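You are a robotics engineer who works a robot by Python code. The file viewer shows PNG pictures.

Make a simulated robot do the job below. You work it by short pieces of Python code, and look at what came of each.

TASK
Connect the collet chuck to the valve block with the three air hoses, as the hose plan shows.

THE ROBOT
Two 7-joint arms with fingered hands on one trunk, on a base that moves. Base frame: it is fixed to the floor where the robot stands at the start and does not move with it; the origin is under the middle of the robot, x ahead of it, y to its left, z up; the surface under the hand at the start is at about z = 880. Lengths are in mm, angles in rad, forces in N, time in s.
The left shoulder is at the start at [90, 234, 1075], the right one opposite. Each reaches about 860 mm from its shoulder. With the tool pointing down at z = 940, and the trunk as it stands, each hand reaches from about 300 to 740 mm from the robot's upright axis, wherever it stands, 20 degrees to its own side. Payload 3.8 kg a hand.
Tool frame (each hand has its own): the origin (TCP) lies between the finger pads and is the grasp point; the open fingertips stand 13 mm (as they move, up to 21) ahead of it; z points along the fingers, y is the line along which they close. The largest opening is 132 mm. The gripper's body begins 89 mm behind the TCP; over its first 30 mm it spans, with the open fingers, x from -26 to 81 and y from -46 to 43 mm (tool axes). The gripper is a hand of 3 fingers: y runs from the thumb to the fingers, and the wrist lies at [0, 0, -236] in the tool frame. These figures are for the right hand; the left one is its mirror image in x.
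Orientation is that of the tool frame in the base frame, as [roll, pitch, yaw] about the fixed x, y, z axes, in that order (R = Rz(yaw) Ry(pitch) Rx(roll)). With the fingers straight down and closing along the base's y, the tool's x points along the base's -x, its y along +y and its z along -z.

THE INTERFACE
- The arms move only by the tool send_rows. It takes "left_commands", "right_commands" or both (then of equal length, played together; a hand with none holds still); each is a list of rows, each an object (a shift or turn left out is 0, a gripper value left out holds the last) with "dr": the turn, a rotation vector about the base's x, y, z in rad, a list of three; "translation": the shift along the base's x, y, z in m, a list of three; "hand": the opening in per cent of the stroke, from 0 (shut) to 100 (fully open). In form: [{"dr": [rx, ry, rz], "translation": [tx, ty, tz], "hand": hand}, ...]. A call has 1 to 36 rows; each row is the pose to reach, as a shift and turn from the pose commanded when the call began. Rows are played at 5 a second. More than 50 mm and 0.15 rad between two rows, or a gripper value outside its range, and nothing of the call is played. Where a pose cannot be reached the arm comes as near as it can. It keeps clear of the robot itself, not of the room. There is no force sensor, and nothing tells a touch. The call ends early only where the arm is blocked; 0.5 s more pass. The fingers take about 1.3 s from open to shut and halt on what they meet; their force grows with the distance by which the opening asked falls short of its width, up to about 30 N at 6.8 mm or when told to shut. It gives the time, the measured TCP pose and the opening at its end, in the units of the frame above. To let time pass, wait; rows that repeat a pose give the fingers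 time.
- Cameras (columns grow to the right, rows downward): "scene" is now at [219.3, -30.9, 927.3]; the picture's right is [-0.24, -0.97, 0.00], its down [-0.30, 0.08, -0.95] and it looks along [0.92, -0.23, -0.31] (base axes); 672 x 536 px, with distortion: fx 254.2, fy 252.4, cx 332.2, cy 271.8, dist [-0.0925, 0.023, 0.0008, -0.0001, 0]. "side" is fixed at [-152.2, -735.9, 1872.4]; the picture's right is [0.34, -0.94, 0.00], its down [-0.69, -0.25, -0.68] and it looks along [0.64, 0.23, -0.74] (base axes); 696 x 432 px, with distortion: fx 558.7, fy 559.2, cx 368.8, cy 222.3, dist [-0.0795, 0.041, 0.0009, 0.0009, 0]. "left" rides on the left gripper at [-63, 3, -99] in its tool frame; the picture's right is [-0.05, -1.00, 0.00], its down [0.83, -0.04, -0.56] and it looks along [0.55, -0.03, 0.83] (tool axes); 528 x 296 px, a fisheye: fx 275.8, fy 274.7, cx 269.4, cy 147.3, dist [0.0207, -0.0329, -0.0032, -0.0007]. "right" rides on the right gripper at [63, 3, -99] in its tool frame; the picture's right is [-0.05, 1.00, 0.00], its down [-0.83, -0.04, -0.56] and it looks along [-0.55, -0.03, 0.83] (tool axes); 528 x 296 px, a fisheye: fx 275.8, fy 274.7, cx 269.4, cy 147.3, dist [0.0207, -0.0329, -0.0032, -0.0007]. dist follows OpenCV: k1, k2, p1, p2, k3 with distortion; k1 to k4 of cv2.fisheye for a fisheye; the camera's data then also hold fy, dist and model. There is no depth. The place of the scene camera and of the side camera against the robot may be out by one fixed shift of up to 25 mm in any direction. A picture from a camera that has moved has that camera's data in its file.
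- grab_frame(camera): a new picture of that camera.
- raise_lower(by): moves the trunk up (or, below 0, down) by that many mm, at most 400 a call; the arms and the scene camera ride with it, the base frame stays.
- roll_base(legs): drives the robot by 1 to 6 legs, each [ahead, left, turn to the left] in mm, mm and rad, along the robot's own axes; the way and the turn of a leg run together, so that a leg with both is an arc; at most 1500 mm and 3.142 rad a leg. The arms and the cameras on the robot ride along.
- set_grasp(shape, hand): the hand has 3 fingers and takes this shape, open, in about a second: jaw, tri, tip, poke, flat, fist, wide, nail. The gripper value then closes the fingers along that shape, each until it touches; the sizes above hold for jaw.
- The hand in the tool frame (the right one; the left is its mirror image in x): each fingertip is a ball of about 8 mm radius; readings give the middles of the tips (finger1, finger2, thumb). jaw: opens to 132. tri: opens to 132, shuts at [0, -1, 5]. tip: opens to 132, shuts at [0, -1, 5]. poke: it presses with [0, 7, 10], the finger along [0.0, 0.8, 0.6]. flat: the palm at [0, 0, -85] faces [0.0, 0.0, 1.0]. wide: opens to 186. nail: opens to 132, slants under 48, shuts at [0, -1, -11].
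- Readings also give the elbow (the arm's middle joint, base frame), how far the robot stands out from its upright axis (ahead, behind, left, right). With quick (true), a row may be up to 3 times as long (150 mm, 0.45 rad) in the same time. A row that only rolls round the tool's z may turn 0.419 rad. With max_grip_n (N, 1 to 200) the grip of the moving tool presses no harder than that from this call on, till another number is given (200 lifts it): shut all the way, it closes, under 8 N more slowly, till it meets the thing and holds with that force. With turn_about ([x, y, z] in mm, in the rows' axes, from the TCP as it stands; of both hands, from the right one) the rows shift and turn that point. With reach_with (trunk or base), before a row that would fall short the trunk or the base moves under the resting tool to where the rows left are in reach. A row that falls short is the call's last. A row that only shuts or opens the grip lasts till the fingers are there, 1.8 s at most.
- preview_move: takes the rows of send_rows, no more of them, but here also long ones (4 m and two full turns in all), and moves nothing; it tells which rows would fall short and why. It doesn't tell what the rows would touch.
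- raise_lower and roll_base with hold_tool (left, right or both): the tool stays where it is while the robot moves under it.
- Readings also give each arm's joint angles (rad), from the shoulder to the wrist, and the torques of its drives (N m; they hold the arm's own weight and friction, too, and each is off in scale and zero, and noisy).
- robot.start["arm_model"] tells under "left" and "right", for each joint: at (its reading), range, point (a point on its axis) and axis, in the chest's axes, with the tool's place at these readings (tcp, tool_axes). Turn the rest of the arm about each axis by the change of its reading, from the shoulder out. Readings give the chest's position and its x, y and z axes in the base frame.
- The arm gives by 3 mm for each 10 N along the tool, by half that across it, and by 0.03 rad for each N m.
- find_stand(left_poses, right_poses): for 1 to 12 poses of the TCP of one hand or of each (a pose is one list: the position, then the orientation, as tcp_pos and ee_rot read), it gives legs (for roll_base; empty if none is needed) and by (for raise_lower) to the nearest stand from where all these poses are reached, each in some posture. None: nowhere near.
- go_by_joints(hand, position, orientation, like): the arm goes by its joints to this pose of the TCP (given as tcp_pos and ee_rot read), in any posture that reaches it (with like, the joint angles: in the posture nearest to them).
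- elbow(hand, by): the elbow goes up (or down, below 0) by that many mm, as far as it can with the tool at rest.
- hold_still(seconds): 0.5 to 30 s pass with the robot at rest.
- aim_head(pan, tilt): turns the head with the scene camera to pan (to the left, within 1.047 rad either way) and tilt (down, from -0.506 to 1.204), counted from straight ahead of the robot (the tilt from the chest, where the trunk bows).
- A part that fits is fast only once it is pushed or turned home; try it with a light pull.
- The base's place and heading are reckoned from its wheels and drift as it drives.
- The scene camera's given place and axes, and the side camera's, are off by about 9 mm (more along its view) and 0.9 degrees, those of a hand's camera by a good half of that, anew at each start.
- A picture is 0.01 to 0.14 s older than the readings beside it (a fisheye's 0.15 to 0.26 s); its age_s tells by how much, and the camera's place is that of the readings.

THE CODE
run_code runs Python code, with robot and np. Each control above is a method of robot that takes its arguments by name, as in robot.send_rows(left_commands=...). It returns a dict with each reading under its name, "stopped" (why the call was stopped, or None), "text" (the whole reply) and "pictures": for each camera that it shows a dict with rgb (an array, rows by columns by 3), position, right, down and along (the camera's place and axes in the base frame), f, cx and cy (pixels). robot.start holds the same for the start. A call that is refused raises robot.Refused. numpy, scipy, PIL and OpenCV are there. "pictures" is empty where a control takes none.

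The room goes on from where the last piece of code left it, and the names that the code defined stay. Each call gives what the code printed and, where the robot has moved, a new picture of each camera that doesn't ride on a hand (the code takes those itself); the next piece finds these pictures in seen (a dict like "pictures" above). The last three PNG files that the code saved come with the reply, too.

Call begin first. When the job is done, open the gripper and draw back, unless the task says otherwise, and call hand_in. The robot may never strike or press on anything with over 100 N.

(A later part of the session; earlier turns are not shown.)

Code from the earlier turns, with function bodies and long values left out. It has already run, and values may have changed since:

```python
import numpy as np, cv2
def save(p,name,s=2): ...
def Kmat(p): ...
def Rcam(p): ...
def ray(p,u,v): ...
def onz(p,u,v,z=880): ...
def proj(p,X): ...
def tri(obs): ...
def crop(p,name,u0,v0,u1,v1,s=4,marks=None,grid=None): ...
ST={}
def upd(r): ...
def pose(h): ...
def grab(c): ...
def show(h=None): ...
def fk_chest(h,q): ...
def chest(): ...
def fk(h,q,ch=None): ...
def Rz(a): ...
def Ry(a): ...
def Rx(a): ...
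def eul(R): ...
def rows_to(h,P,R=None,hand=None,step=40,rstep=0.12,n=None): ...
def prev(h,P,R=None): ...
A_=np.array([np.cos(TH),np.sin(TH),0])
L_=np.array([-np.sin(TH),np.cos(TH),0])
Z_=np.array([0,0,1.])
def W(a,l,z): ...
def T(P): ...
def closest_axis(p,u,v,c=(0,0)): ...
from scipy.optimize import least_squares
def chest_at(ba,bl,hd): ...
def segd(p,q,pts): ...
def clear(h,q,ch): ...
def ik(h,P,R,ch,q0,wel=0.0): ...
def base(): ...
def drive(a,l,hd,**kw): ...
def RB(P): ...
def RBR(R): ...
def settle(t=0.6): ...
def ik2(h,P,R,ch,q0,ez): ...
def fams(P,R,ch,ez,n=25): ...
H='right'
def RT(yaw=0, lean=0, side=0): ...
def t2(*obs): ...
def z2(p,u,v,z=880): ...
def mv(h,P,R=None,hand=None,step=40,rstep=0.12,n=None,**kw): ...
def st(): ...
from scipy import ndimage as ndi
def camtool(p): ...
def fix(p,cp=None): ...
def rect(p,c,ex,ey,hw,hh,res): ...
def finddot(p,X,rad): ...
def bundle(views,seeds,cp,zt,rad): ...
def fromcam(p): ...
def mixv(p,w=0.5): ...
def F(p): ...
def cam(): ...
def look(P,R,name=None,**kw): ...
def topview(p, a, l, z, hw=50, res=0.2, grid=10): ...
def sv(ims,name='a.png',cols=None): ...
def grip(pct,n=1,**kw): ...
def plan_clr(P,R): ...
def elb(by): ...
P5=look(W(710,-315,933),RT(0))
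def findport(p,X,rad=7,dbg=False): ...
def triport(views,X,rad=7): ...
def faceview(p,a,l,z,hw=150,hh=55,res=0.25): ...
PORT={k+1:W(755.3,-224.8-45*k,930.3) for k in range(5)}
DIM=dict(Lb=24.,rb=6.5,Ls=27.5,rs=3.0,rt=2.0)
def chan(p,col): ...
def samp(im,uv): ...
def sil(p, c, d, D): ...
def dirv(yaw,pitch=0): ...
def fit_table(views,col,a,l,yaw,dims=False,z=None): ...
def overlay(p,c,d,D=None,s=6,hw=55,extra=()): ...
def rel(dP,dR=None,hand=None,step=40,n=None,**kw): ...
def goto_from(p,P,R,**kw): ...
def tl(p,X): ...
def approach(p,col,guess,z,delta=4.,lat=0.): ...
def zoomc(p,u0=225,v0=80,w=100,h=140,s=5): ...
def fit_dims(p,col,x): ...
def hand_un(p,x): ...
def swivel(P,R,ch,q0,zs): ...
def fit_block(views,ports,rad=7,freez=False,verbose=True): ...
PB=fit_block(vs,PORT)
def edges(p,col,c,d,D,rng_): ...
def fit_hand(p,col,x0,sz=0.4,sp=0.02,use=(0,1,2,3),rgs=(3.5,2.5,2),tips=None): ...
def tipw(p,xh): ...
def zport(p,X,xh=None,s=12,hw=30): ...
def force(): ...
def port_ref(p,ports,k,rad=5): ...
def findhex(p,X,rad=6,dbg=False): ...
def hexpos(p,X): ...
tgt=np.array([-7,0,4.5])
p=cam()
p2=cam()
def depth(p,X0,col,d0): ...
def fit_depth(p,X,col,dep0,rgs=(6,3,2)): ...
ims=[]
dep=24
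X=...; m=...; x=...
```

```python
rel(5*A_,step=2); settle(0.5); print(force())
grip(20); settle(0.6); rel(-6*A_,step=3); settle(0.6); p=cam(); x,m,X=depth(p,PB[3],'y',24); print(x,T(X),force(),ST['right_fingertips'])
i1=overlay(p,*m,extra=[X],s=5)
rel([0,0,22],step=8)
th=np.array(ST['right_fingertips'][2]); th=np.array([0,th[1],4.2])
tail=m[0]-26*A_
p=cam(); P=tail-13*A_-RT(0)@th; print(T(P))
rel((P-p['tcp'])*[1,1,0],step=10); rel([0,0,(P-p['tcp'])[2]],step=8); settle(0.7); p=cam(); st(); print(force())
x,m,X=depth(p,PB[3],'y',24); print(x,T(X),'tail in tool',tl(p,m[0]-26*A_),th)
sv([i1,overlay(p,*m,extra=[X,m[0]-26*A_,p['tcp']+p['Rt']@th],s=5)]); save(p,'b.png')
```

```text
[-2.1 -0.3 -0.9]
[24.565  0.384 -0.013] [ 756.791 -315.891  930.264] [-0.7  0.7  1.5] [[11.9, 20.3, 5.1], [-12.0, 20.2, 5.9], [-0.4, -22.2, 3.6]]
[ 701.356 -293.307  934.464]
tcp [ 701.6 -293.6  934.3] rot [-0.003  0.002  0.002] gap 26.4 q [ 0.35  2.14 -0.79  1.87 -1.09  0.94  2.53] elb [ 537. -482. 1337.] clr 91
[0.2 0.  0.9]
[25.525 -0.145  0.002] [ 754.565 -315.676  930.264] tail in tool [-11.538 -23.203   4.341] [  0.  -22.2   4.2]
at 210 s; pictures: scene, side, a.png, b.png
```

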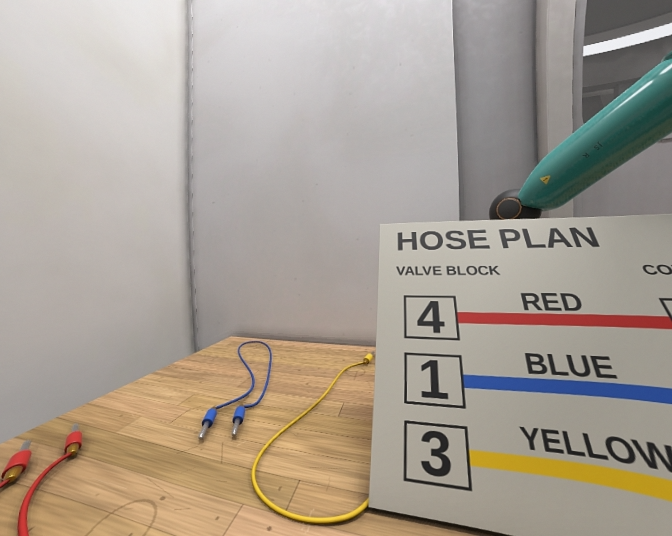

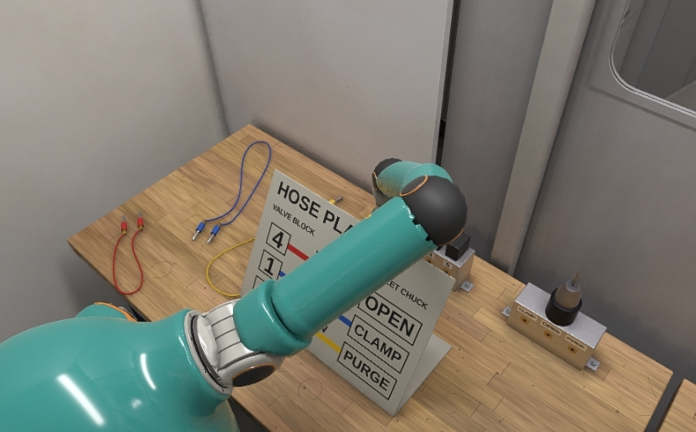

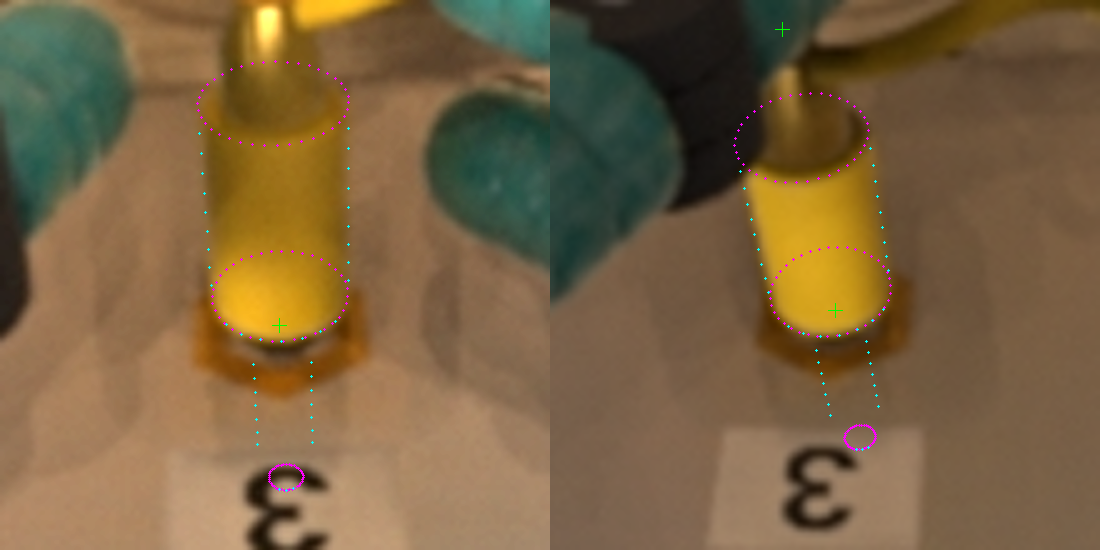

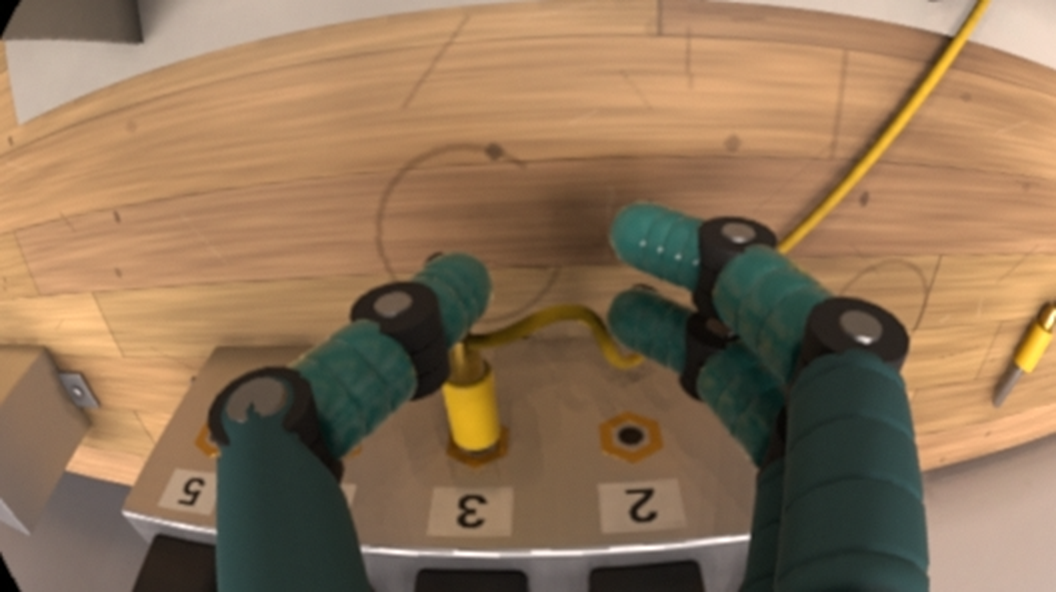

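```python
ims=[]
rel(-1*L_+3*A_,step=2); settle(0.4); print(force())
for i in range(6):
    rel(3*A_,step=1.5); settle(0.6); pp=cam(); x,m,X=depth(pp,PB[3],'y',25)
    Fv=force(); print(T(pp['tcp']).round(1),'F',Fv,'depth',x.round(2),'body a',T(m[0]).round(1),'tail in tool',tl(pp,m[0]-26*A_).round(1)); ims.append(zoomc(pp,195,125,75,115,4))
    if Fv[0]>19: break
sv(ims)
```

```text
Traceback (most recent call last):
  File "code54", line 3, in <module>
    rel(-1*L_+3*A_,step=2); settle(0.4); print(force())
                            ~~~~~~^^^^^
  File "code10", line 5, in settle
    def settle(t=0.6): upd(robot.hold_still(seconds=t))
                           ~~~~~~~~~~~~~~~~^^^^^^^^^^^
Refused: 0.4 is not a number from 0.5 to 30
at 211 s; pictures: scene, side
```

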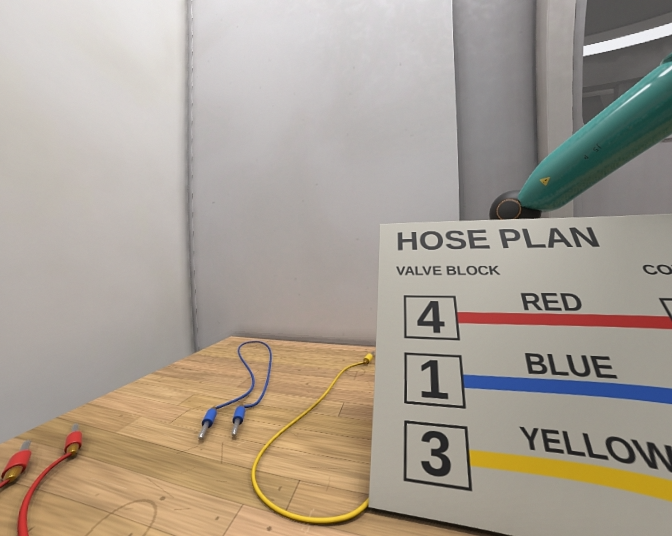

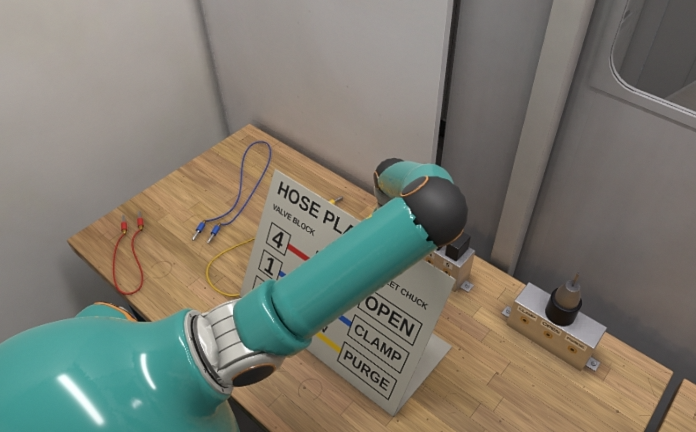

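```python
settle(0.5); print(force())
for i in range(6):
    rel(3*A_,step=1.5); settle(0.6); pp=cam(); x,m,X=depth(pp,PB[3],'y',25)
    Fv=force(); print(T(pp['tcp']).round(1),'F',Fv,'depth',x.round(2),'body a',T(m[0]).round(1),'tail in tool',tl(pp,m[0]-26*A_).round(1)); ims.append(zoomc(pp,195,125,75,115,4))
    if Fv[0]>19: break
sv(ims)
```

```text
[ 0.2 -0.1  1.4]
[ 706.9 -292.7  935.4] F [0.8 0.1 1.5] depth [25.37 -0.2   0.02] body a [ 740.9 -315.8  930.3] tail in tool [ -8.  -23.    5.1]
[ 707.6 -293.6  935.2] F [ 3.6 -0.1  1. ] depth [25.22 -0.42  0.01] body a [ 740.3 -316.1  930.3] tail in tool [ -6.8 -22.5   4.9]
[ 709.  -293.2  935.2] F [ 8.4 -0.3  1.4] depth [25.38 -0.48  0.03] body a [ 740.5 -315.8  930.3] tail in tool [ -5.7 -22.5   4.9]
[ 712.6 -294.3  934.9] F [10.  -0.4  1.3] depth [28.   -0.57  0.03] body a [ 744.  -316.4  930.3] tail in tool [ -5.6 -22.    4.7]
[ 714.2 -294.   934.9] F [10.7 -0.2  1.5] depth [29.54 -0.54  0.04] body a [ 744.5 -316.6  930.3] tail in tool [ -4.6 -22.5   4.7]
[ 715.1 -294.1  933.8] F [16.1 -1.1  3. ] depth [29.51 -0.62  0.03] body a [ 744.3 -316.4  930.3] tail in tool [ -3.5 -22.2   3.6]
at 219 s; pictures: scene, side, a.png
```

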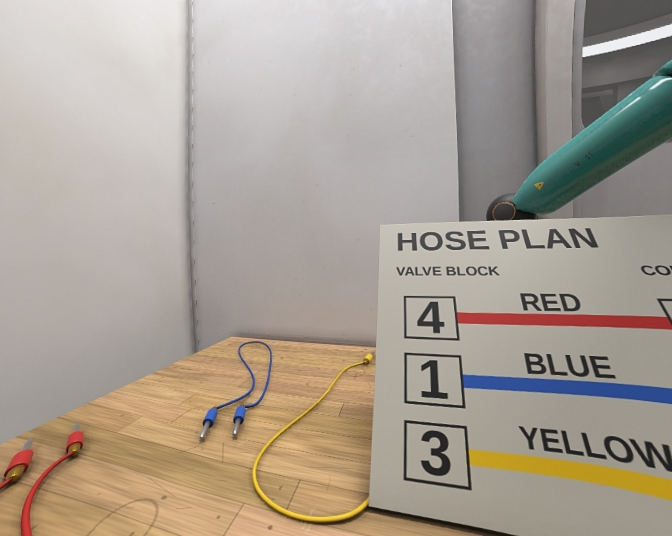

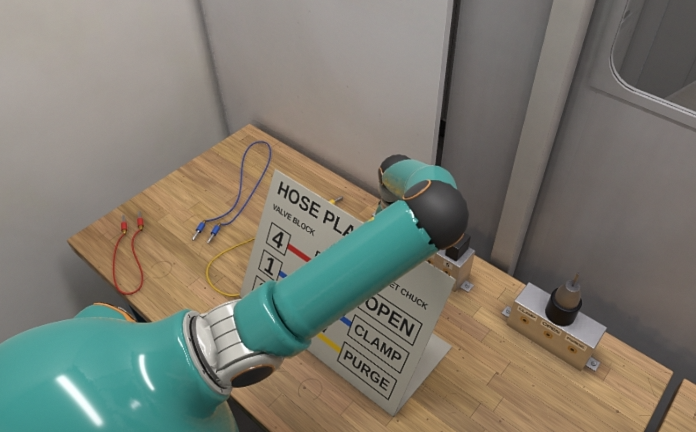

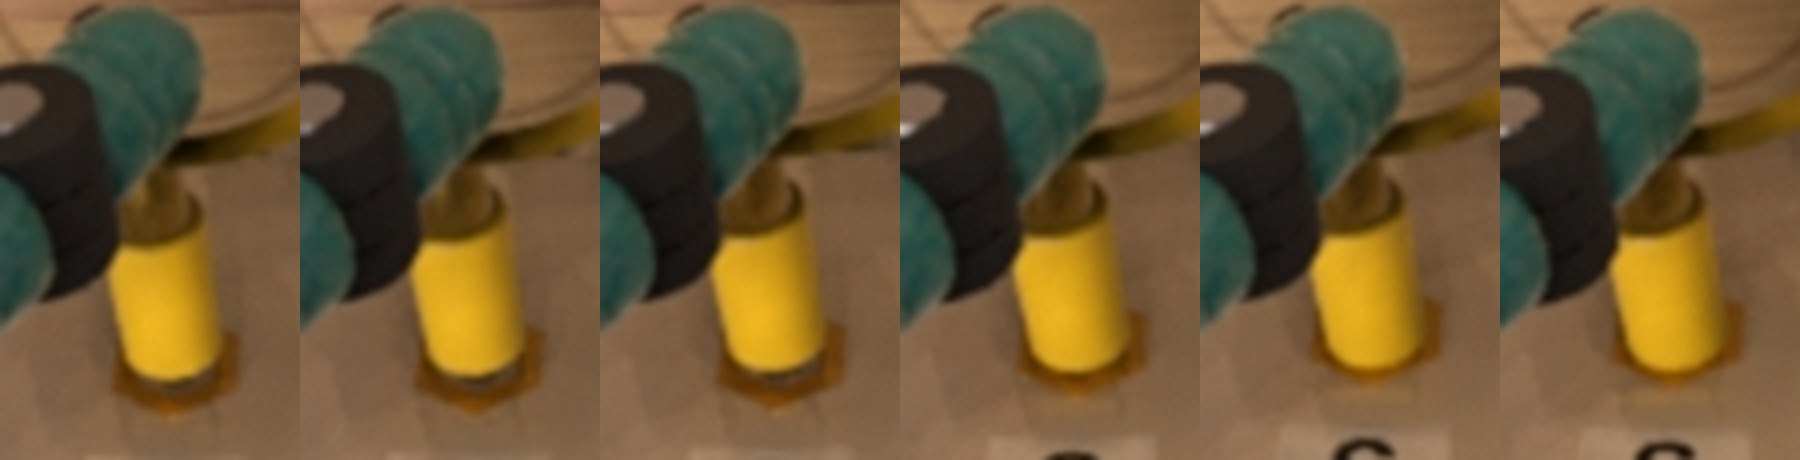

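```python
rel(3*A_,step=1.5); settle(0.6); pp=cam(); x,m,X=depth(pp,PB[3],'y',29); print(force(),x)
rel(-21*A_,step=4); settle(0.5); print(force()); p=cam(); x,m,X=depth(p,PB[3],'y',29); print(x,T(m[0])); st()
rel([0,0,24],step=8)
p=cam(); P=m[0]-13*A_+5*Z_
rel((P-p['tcp'])*[1,1,0],step=10); rel([0,0,(P-p['tcp'])[2]],step=8); settle(0.7); p=cam(); st(); print(force())
x,m,X=depth(p,PB[3],'y',29); print(x,'in tool',tl(p,m[0])); i1=overlay(p,*m,s=5,extra=[X])
grip(0,max_grip_n=25); settle(0.6); p2=cam(); print(ST['right_fingertips'],force())
sv([i1,overlay(p2,*m,s=5,extra=[X])])
```

```text
[19.9 -0.8  1.8] [29.494 -0.411  0.035]
[ 0.1 -0.1  1.5]
[29.733 -0.57   0.021] [ 745.88  -316.258  930.264]
tcp [ 705.1 -294.1  936.4] rot [-0.004  0.005  0.   ] gap 26.7 q [ 0.34  2.14 -0.79  1.86 -1.08  0.94  2.52] elb [ 539. -480. 1337.] clr 92
tcp [ 732.  -316.9  937.5] rot [-0.004  0.005  0.   ] gap 26.7 q [ 0.35  2.13 -0.84  1.75 -1.02  0.96  2.38] elb [ 542. -481. 1330.] clr 105
[ 0.2 -0.4  2.2]
[31.663 -0.338 -0.032] in tool [-14.959   0.82    6.915]
[[12.2, 10.2, 4.1], [-11.7, 11.3, 4.3], [-0.7, -11.5, 3.2]] [ 2.3 -0.5  1.8]
at 228 s; pictures: scene, side, a.png
```

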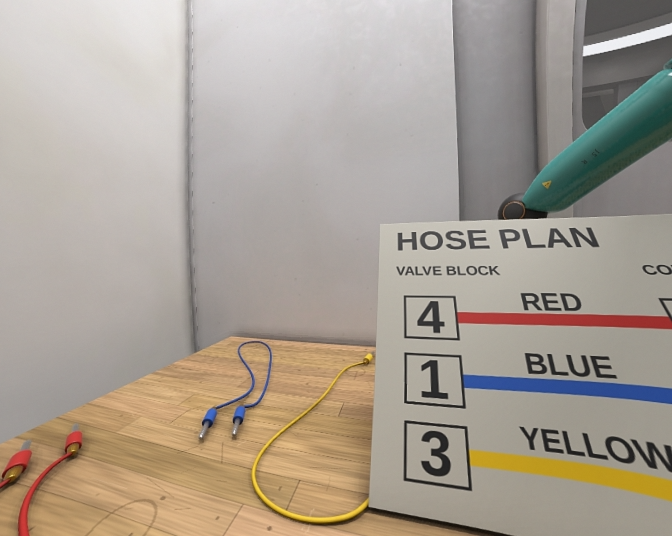

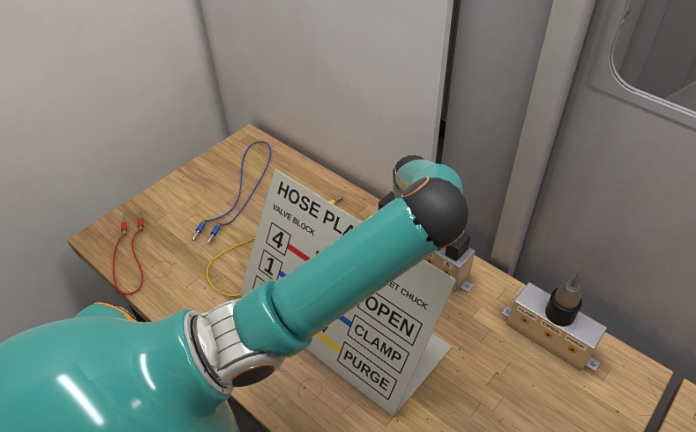

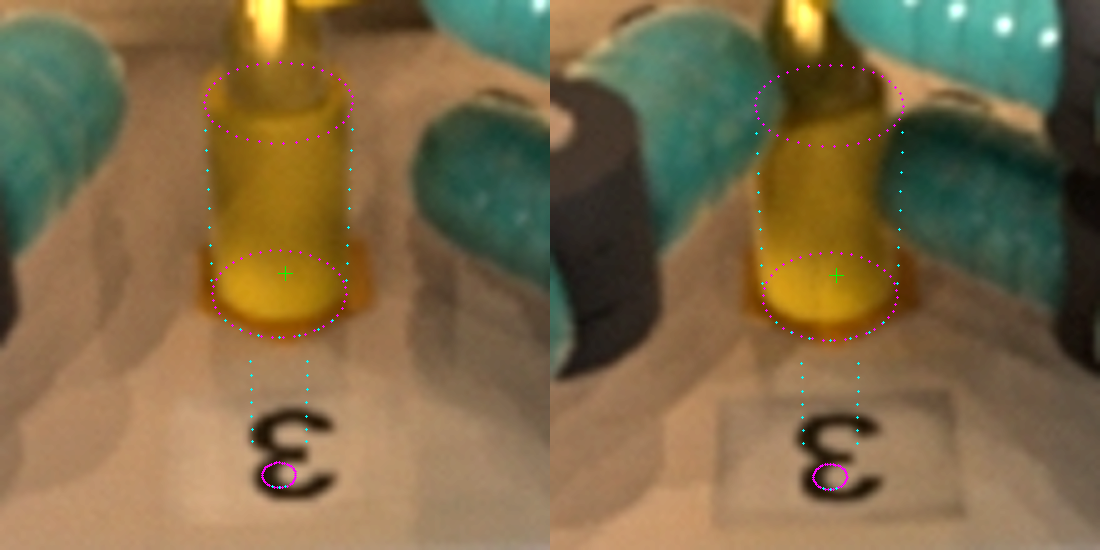

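```python
ims=[zoomc(p2,235,90,85,145,4)]
for i in range(4):
    rel(-3*A_,step=1.5); settle(0.6); pp=cam(); Fv=force(); print(T(pp['tcp']).round(1),'F',Fv); ims.append(zoomc(pp,235,90,85,145,4))
    if Fv[0]<-11.5: break
sv(ims)
```

```text
[ 730.6 -315.9  936.8] F [-2.4 -0.1  0.9]
[ 730.8 -317.4  936.6] F [-6.7 -0.4  2.2]
[ 728.8 -316.5  937.5] F [-8.8 -0.8  1. ]
[ 727.2 -316.6  937. ] F [-10.2  -0.1   2. ]
at 233 s; pictures: scene, side, a.png
```

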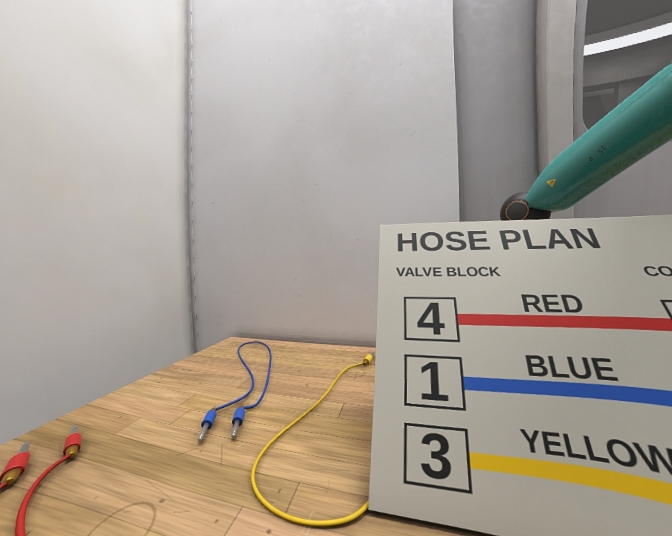

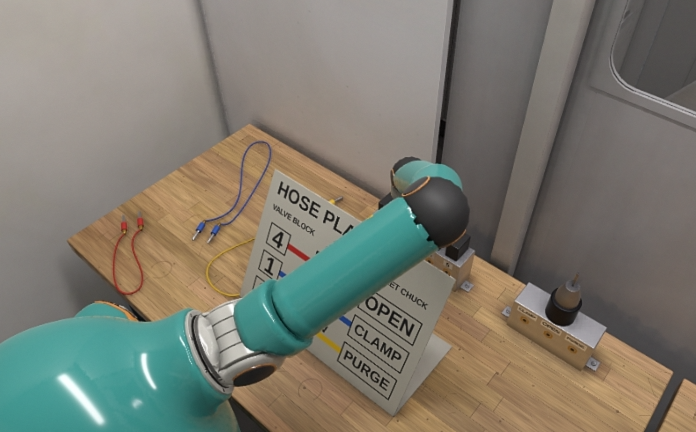

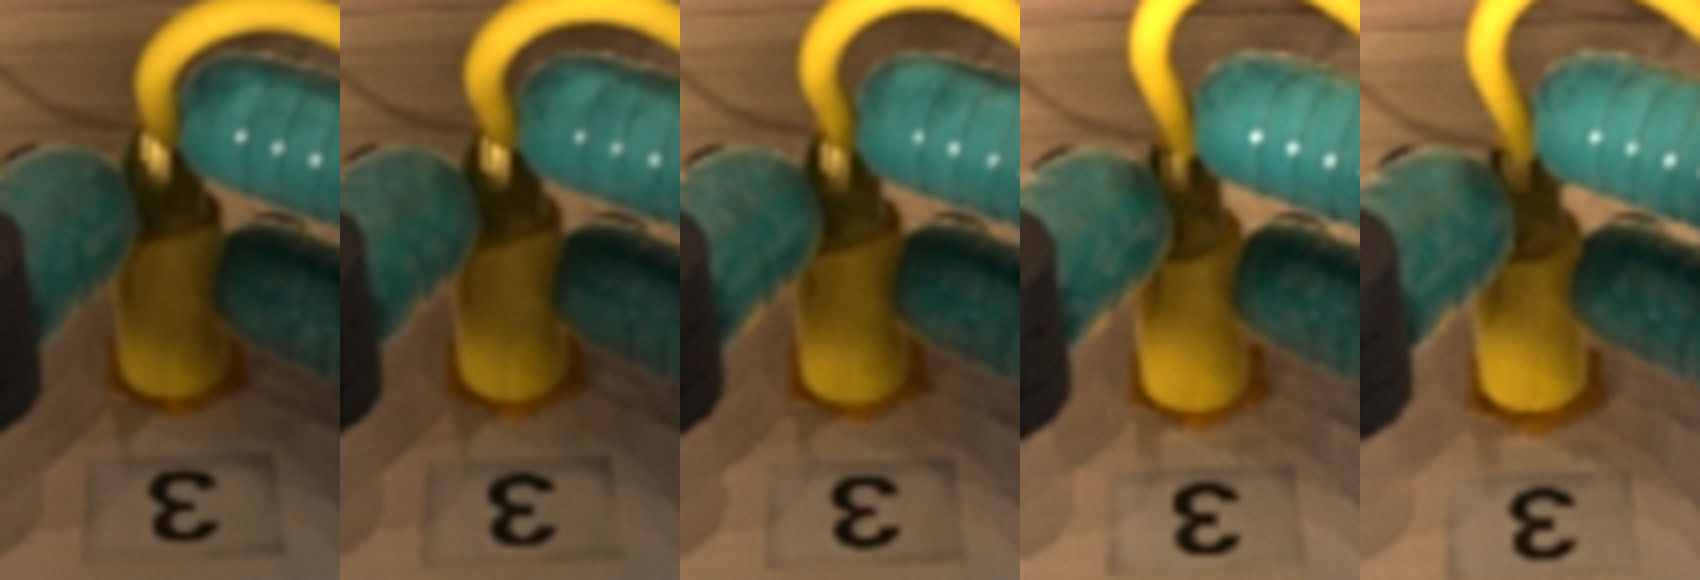

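```python
rel(7*A_,step=2); settle(0.5); print(force())
grip(20); settle(0.5); rel(-5*A_+24*Z_,step=8)
def thumb_pos(X,dep,gapmm=5):
    th=np.array([0,-22.0,4.2]); tail=X+A_*(dep-67)
    return tail-(8+gapmm)*A_-RT(0)@th
def thumb_line(X0,col,dep):
    p=cam(); P=thumb_pos(X0,dep)
    rel((P-p['tcp'])*[1,1,0],RT(0)@p['Rt'].T,step=10); rel([0,0,(P-p['tcp'])[2]],step=8); settle(0.7); p=cam(); st()
    x,m,X=depth(p,X0,col,dep); t=tl(p,m[0]-26*A_); print('F',force(),'depth',x.round(2),'port',T(X).round(1),'tail in tool',t.round(1),'thumb',ST['right_fingertips'][2])
    return p,x,m,X,t
def thumb_push(X0,col,dep,fmax=20,nmax=12,first=4):
    ims=[]; tot=first; rel(first*A_,step=2)
    for i in range(nmax):
        rel(3*A_,step=1.5); tot+=3; settle(0.5); pp=cam(); x,m,X=depth(pp,X0,col,dep); dep=float(np.clip(x[0],dep-1,29.3))
        Fv=force(); t=tl(pp,m[0]-26*A_); print(T(pp['tcp']).round(1),'F',Fv,'depth',x.round(2),'tail in tool',t.round(1)); ims.append(zoomc(pp,195,125,75,115,3))
        if Fv[0]>fmax-1 or abs(Fv[1])>7 or t[0]>0: break
    return ims,tot
p,x,m,X,t=thumb_line(PB[3],'y',29)
i0=zoomc(p,195,125,75,115,3)
ims,tot=thumb_push(PB[3],'y',29,fmax=17)
rel(-(tot-2)*A_,step=4); settle(0.5); p=cam(); print(force(),depth(p,PB[3],'y',29)[0])
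sv([i0]+ims+[zoomc(p,195,125,75,115,3)]); save(p,'b.png')
```

```text
[-0.1 -0.1 -0.2]
tcp [ 706.7 -295.7  934.1] rot [ 0.004 -0.001 -0.003] gap 26.6 q [ 0.32  2.13 -0.78  1.86 -1.09  0.94  2.52] elb [ 539. -485. 1337.] clr 92
F [ 0.2 -0.   1.7] depth [28.87 -0.14  0.01] port [ 756.5 -316.8  930.3] tail in tool [-12.2 -21.8   4.9] thumb [-0.4, -21.5, 4.4]
[ 711.  -294.4  933.9] F [2.6 0.  1.1] depth [28.16 -0.48  0.02] tail in tool [ -6.4 -22.2   3.6]
[ 712.3 -294.8  933.5] F [ 6.4 -0.2  1.4] depth [27.91 -0.36  0.02] tail in tool [ -5.3 -22.    3.1]
[ 714.2 -295.3  933.6] F [ 9.8 -0.4  0.8] depth [28.66 -0.4   0.02] tail in tool [ -5.2 -22.1   3.3]
[ 714.8 -293.3  932.8] F [14.1 -0.1  0.8] depth [29.31 -0.35  0.03] tail in tool [ -3.8 -22.1   2.5]
[ 714.9 -293.7  933.6] F [18.4 -0.1 -0.1] depth [29.21 -0.31  0.02] tail in tool [ -4.3 -22.4   3.3]
[ 0.2 -0.2  1.3] [29.634 -0.312  0.018]
at 249 s; pictures: scene, side, a.png, b.png
```

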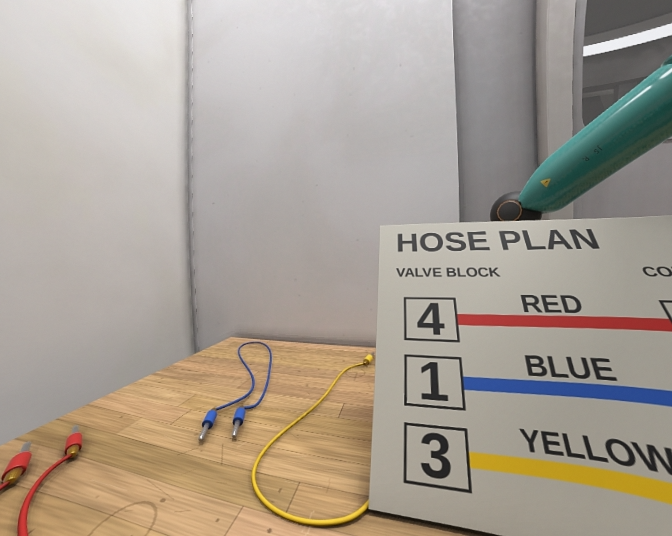

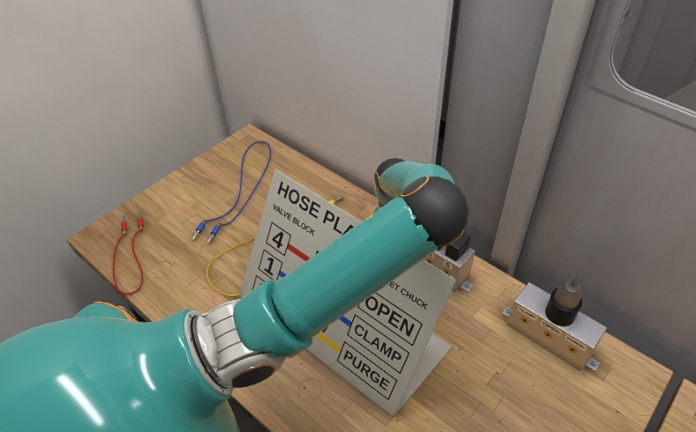

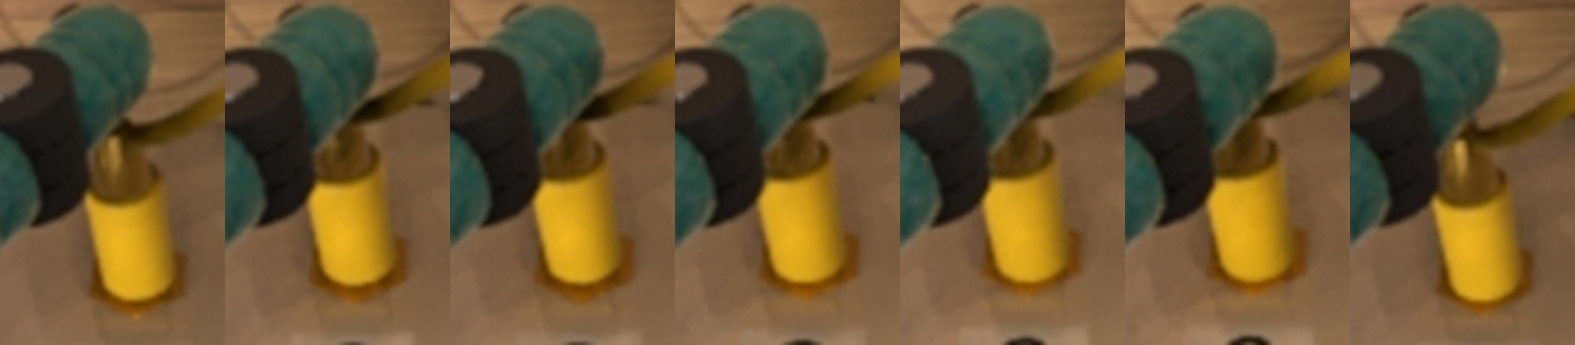

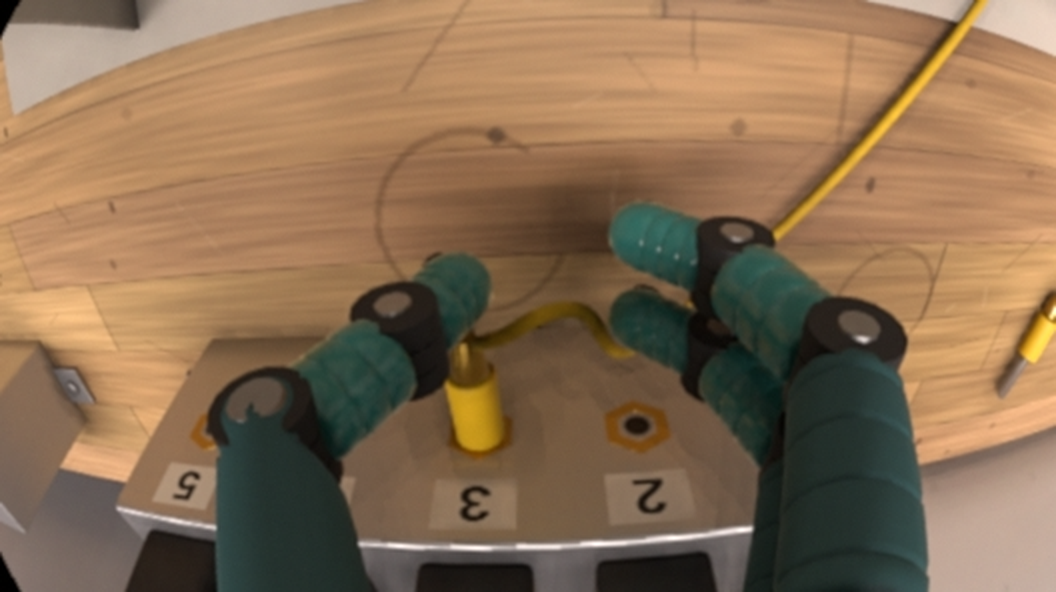

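```python
rel([0,0,40],step=10); mv(H,W(712,-295,1070),RT(0),step=25); elb(60); st()
p=cam(); save(p,'b.png')
drive(77,0,1.0); settle(); st()
mv(H,W(765,-52,1000),RT(-0.2),step=25); elb(60); st()
p=look(W(770,-52,940),RT(-0.22),step=20); st()
sv([topview(p,780,-55,887.5)])
```

```text
tcp [ 713.5 -298.1 1071.9] rot [ 0.005  0.    -0.001] gap 26.8 q [ 0.13  2.53 -0.67  1.73 -0.53  1.05  2.13] elb [ 474. -432. 1430.] clr 197
base [75.815  1.624  1.009]
tcp [ 708.7  -69.  1071.6] rot [ 0.003 -0.002  0.004] gap 26.8 q [ 0.13  2.53 -0.67  1.73 -0.54  1.06  2.13] elb [ 470. -200. 1431.] clr 194
tcp [766.  -51.2 997.5] rot [ 0.001  0.001 -0.201] gap 26.8 q [-0.46  2.53 -0.44  1.48 -0.22  0.92  2.09] elb [ 524. -124. 1391.] clr 165
tcp [767.5 -54.1 940.5] rot [-0.002  0.003 -0.224] gap 26.8 q [-0.59  2.38 -0.24  1.48 -0.43  0.84  2.26] elb [ 548. -149. 1353.] clr 130
at 260 s; pictures: scene, side, b.png, a.png
```

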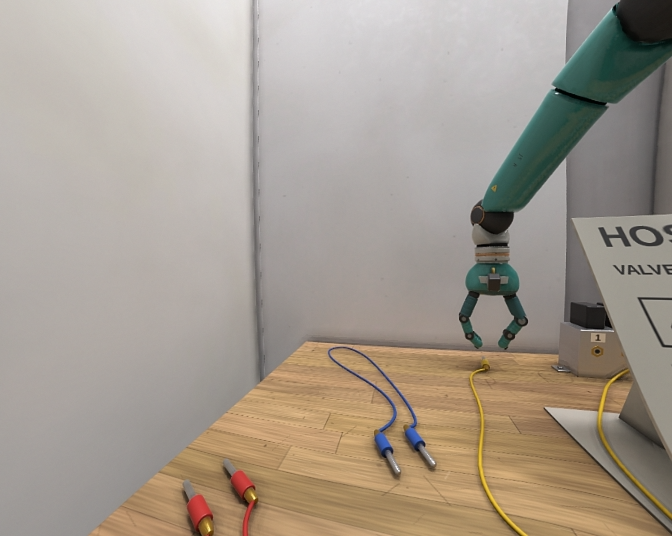

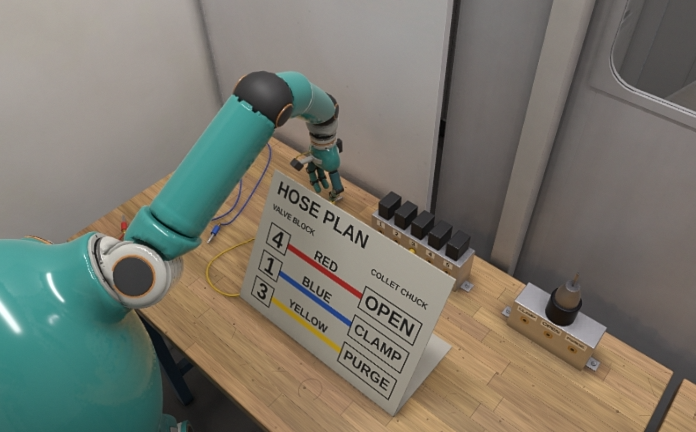

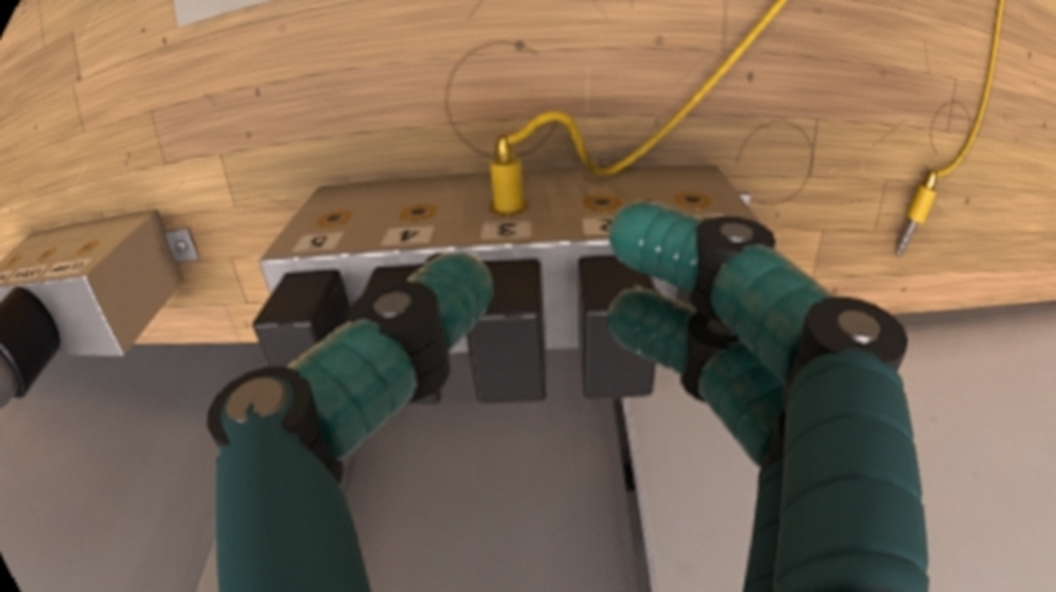

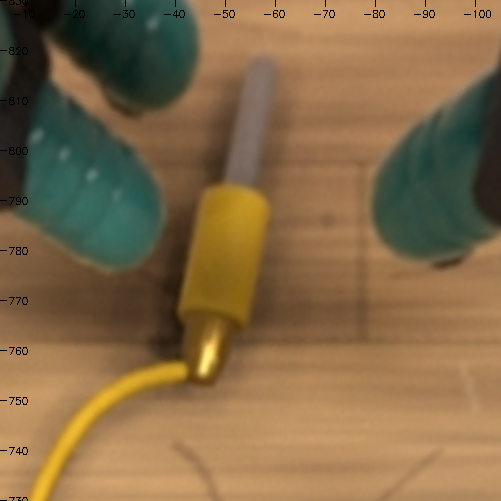

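```python
def pick(p,col,guess,delta=4.,zf=893.2):
    q,x,c,d=approach(p,col,guess,912,delta)
    q,x,c,d=approach(q,col,x,898,delta)
    q,x,c,d=approach(q,col,x,zf,delta); print(force(),ST['right_joint torques'])
    return q,x,c,d
q,x,c,d=pick(p,'y',(778,-49.5,-0.22))
sv([overlay(q,c,d)])
```

```text
fit [777.169 -49.397  -0.197] rms 0.24 n [[18, 14, 7, 3]]
fit [776.138 -48.464  -0.199] rms 0.41 n [[18, 14, 7, 3]]
plug in tool [-3.  -0.9 25.6] dir [-1.    -0.003  0.002] tcp z 913.1
tcp [773.  -48.  913.2] rot [-0.001 -0.002 -0.194] gap 26.8 q [-0.75  2.37 -0.11  1.43 -0.43  0.8   2.23] elb [ 561. -142. 1337.] clr 117
fit [776.138 -48.464  -0.199] rms 0.41 n [[18, 14, 7, 3]]
fit [777.041 -48.687  -0.196] rms 0.39 n [[18, 14, 7, 3]]
plug in tool [-2.8 -0.  11. ] dir [-1.    -0.002  0.004] tcp z 898.5
tcp [774.3 -47.9 897.7] rot [-0.001 -0.002 -0.194] gap 26.8 q [-0.82  2.37 -0.06  1.41 -0.42  0.77  2.22] elb [ 564. -136. 1330.] clr 109
fit [777.041 -48.687  -0.196] rms 0.39 n [[18, 14, 7, 3]]
fit [777.54  -49.253  -0.203] rms 0.49 n [[18, 14, 7, 3]]
plug in tool [-3.5  0.2  7.2] dir [-1.    -0.001 -0.002] tcp z 894.7
tcp [773.  -48.5 894.3] rot [-0.002  0.002 -0.202] gap 27.1 q [-0.85  2.37 -0.04  1.4  -0.42  0.77  2.22] elb [ 565. -139. 1326.] clr 107
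[-1.  -0.  -0.6] [7.23, 4.29, 1.62, -1.97, 0.22, 0.21, 0.11]
at 264 s; pictures: scene, side, a.png
```

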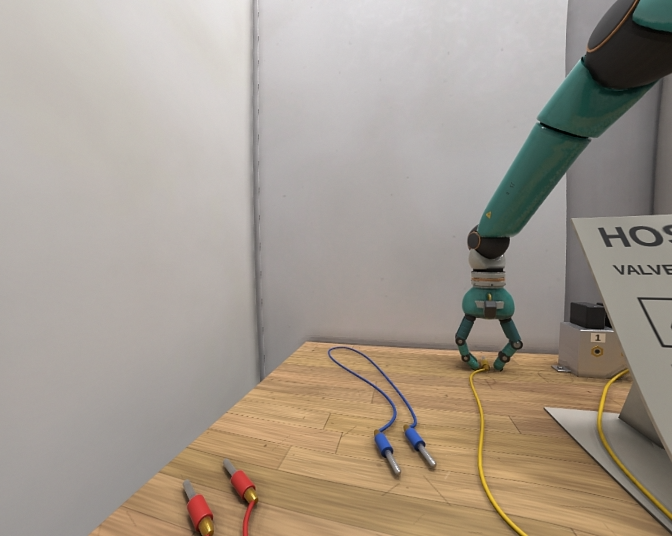

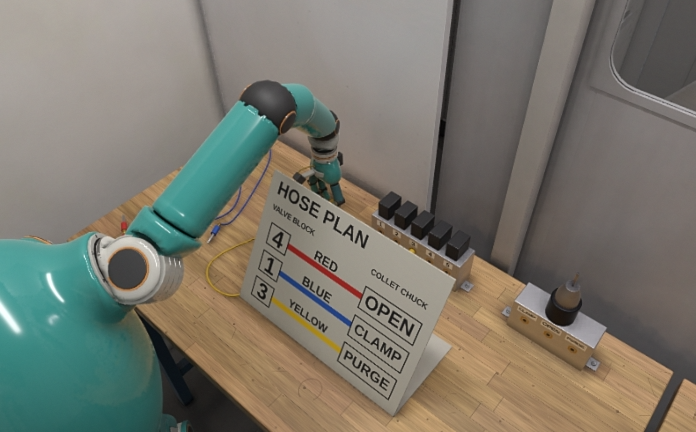

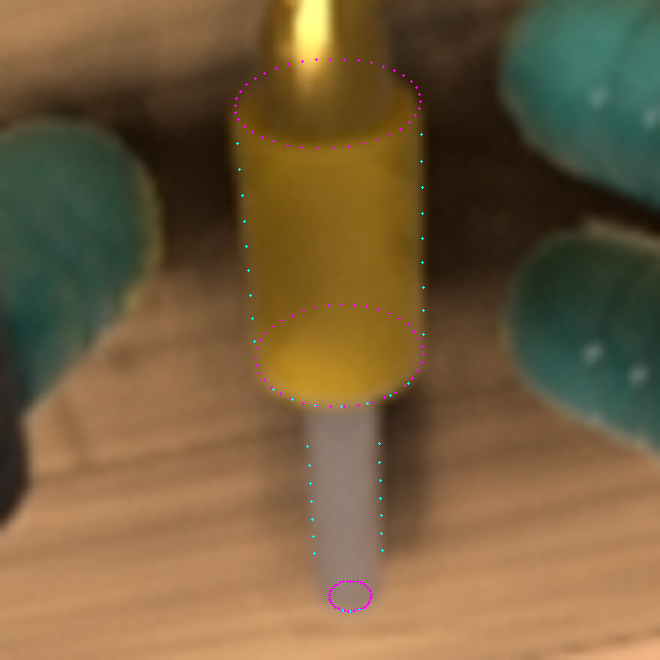

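```python
def close_lift(q,c,col):
    z0=tl(q,c)[2]
    grip(0,max_grip_n=7); settle(0.5)
    grip(0,max_grip_n=20); settle(0.5); g2=cam()
    rel([0,0,30],step=8); settle(0.7); g3=cam(); print(ST['right_finger_gap'],ST['right_fingertips']); st()
    x0=[tl(q,c)[0],0.7,z0,0,0]
    fit_hand(g2,col,x0,rgs=(6,4,2.5,2)); xh=fit_hand(g3,col,x0,rgs=(6,4,2.5,2))
    sv([overlay(g,*hand_un(g,xh)) for g in(g2,g3)]); return xh,g3
xh,g3=close_lift(q,c,'y')
```

```text
7.9 [[11.1, 10.8, 4.5], [-11.2, 12.6, 5.0], [-0.5, -11.0, 4.0]]
tcp [773.5 -48.6 922.2] rot [-0.004  0.003 -0.204] gap 7.9 q [-0.71  2.38 -0.14  1.43 -0.43  0.83  2.23] elb [ 556. -144. 1344.] clr 122
hand fit [-4.528  1.126  7.226 -0.029  0.005] tip [-45.51  -0.06   7.02] rms 0.53 [ 5 14  7  3]
hand fit [-3.744  0.782  7.344 -0.014  0.013] tip [-44.74   0.21   6.83] rms 0.48 [ 4 14  6  3]
at 268 s; pictures: scene, side, a.png
```

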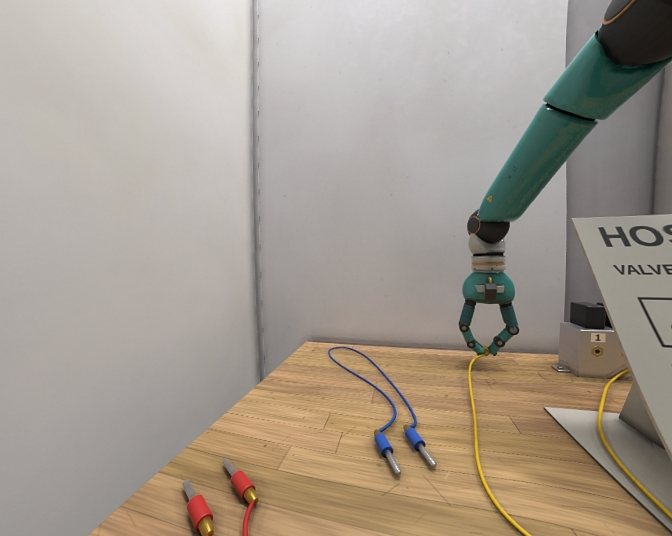

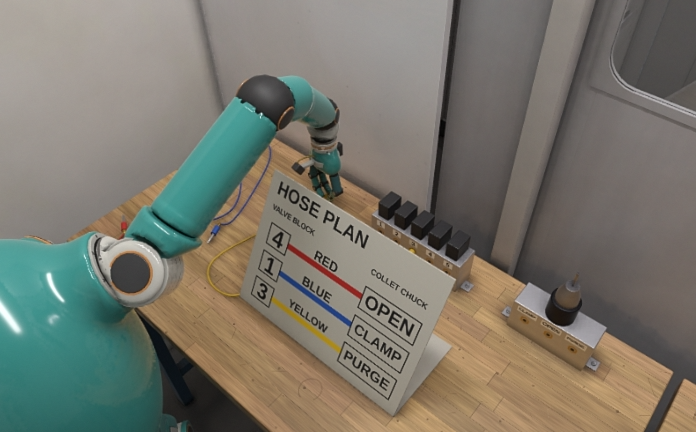

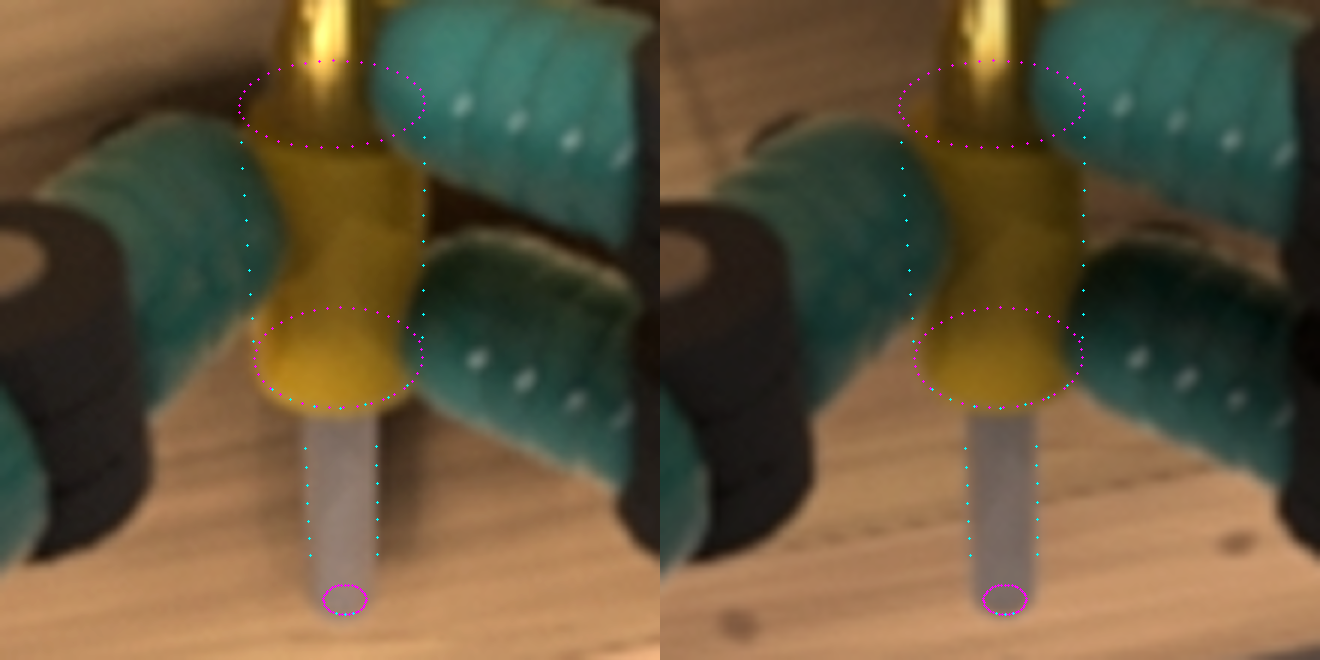

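```python
mv(H,W(745,-52,1000),RT(-0.1),step=25)
mv(H,W(708,-60,1070),RT(0),step=25); elb(60); st()
drive(77,-310,1.0); settle(); st()
p=cam(); save(p,'b.png'); print(force())
```

```text
tcp [ 709.9  -60.9 1069.2] rot [-0.001  0.006 -0.002] gap 7.9 q [ 0.1   2.51 -0.62  1.71 -0.55  1.07  2.16] elb [ 475. -200. 1429.] clr 195
base [  73.434 -309.124    1.015]
tcp [ 710.4 -366.1 1069.5] rot [-0.006 -0.001  0.007] gap 7.9 q [ 0.1   2.51 -0.61  1.71 -0.56  1.07  2.16] elb [ 478. -505. 1427.] clr 194
[ 0.2 -0.3  4.6]
at 275 s; pictures: scene, side, b.png
```

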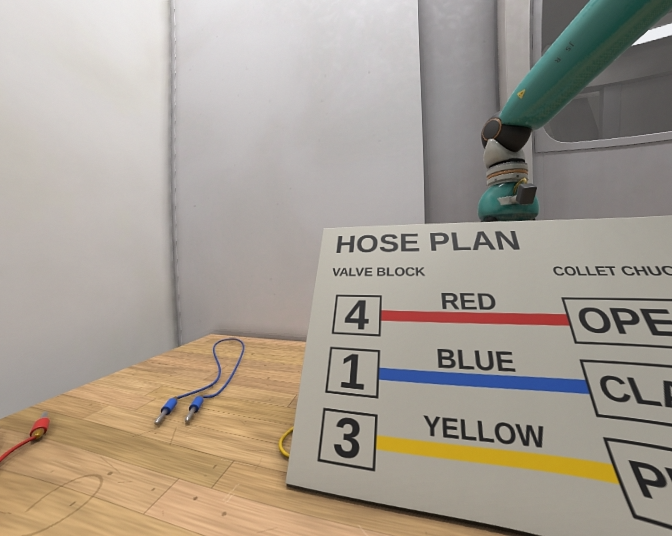

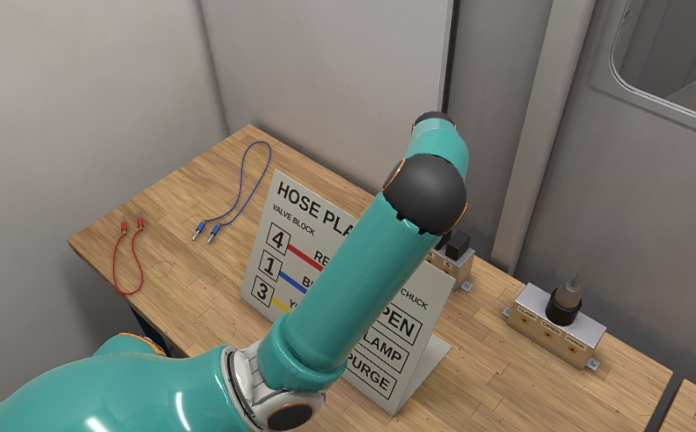

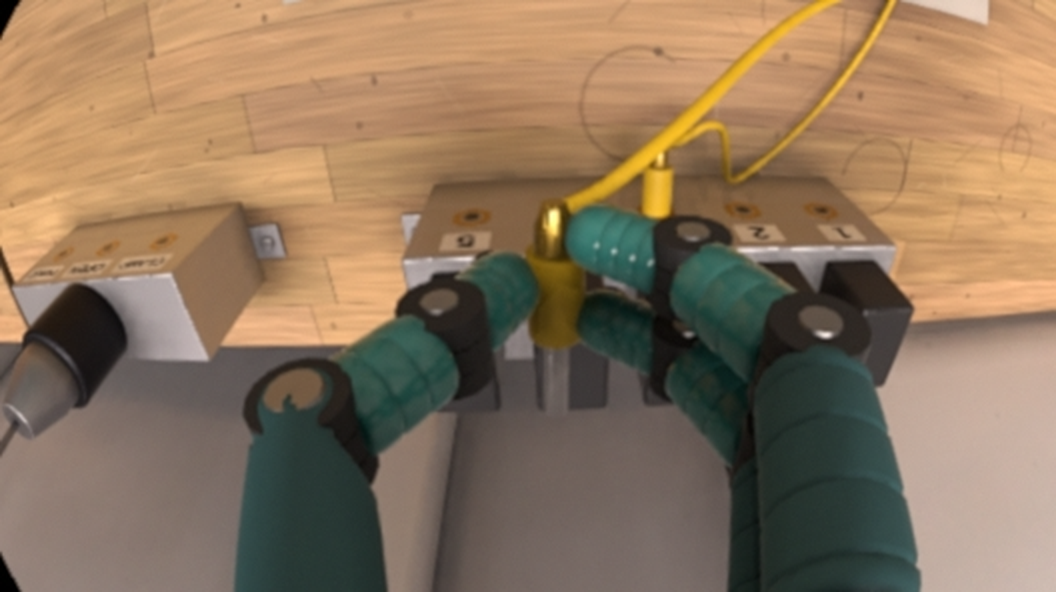

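```python
drive(77,-480,1.0); settle(); st(); print(force()); C1=cam(); save(C1,'a.png')
mv(H,W(690,-560,1070),RT(0),step=20)
drive(77,-620,1.0); settle(); st(); print(force())
C2=cam(); save(C2,'b.png')
```

```text
base [  75.738 -479.508    0.997]
tcp [ 710.5 -545.8 1069. ] rot [-0.007  0.002 -0.01 ] gap 7.9 q [ 0.1   2.51 -0.61  1.71 -0.56  1.07  2.16] elb [ 472. -680. 1431.] clr 200
[ 0.3 -0.2  4.9]
base [  77.555 -618.144    1.003]
tcp [ 691.3 -698.6 1068.6] rot [0.003 0.004 0.003] gap 7.9 q [ 0.26  2.52 -0.73  1.82 -0.62  1.06  2.19] elb [ 464. -845. 1430.] clr 267
[ 0.3 -0.4  4.2]
at 281 s; pictures: scene, side, a.png, b.png
```

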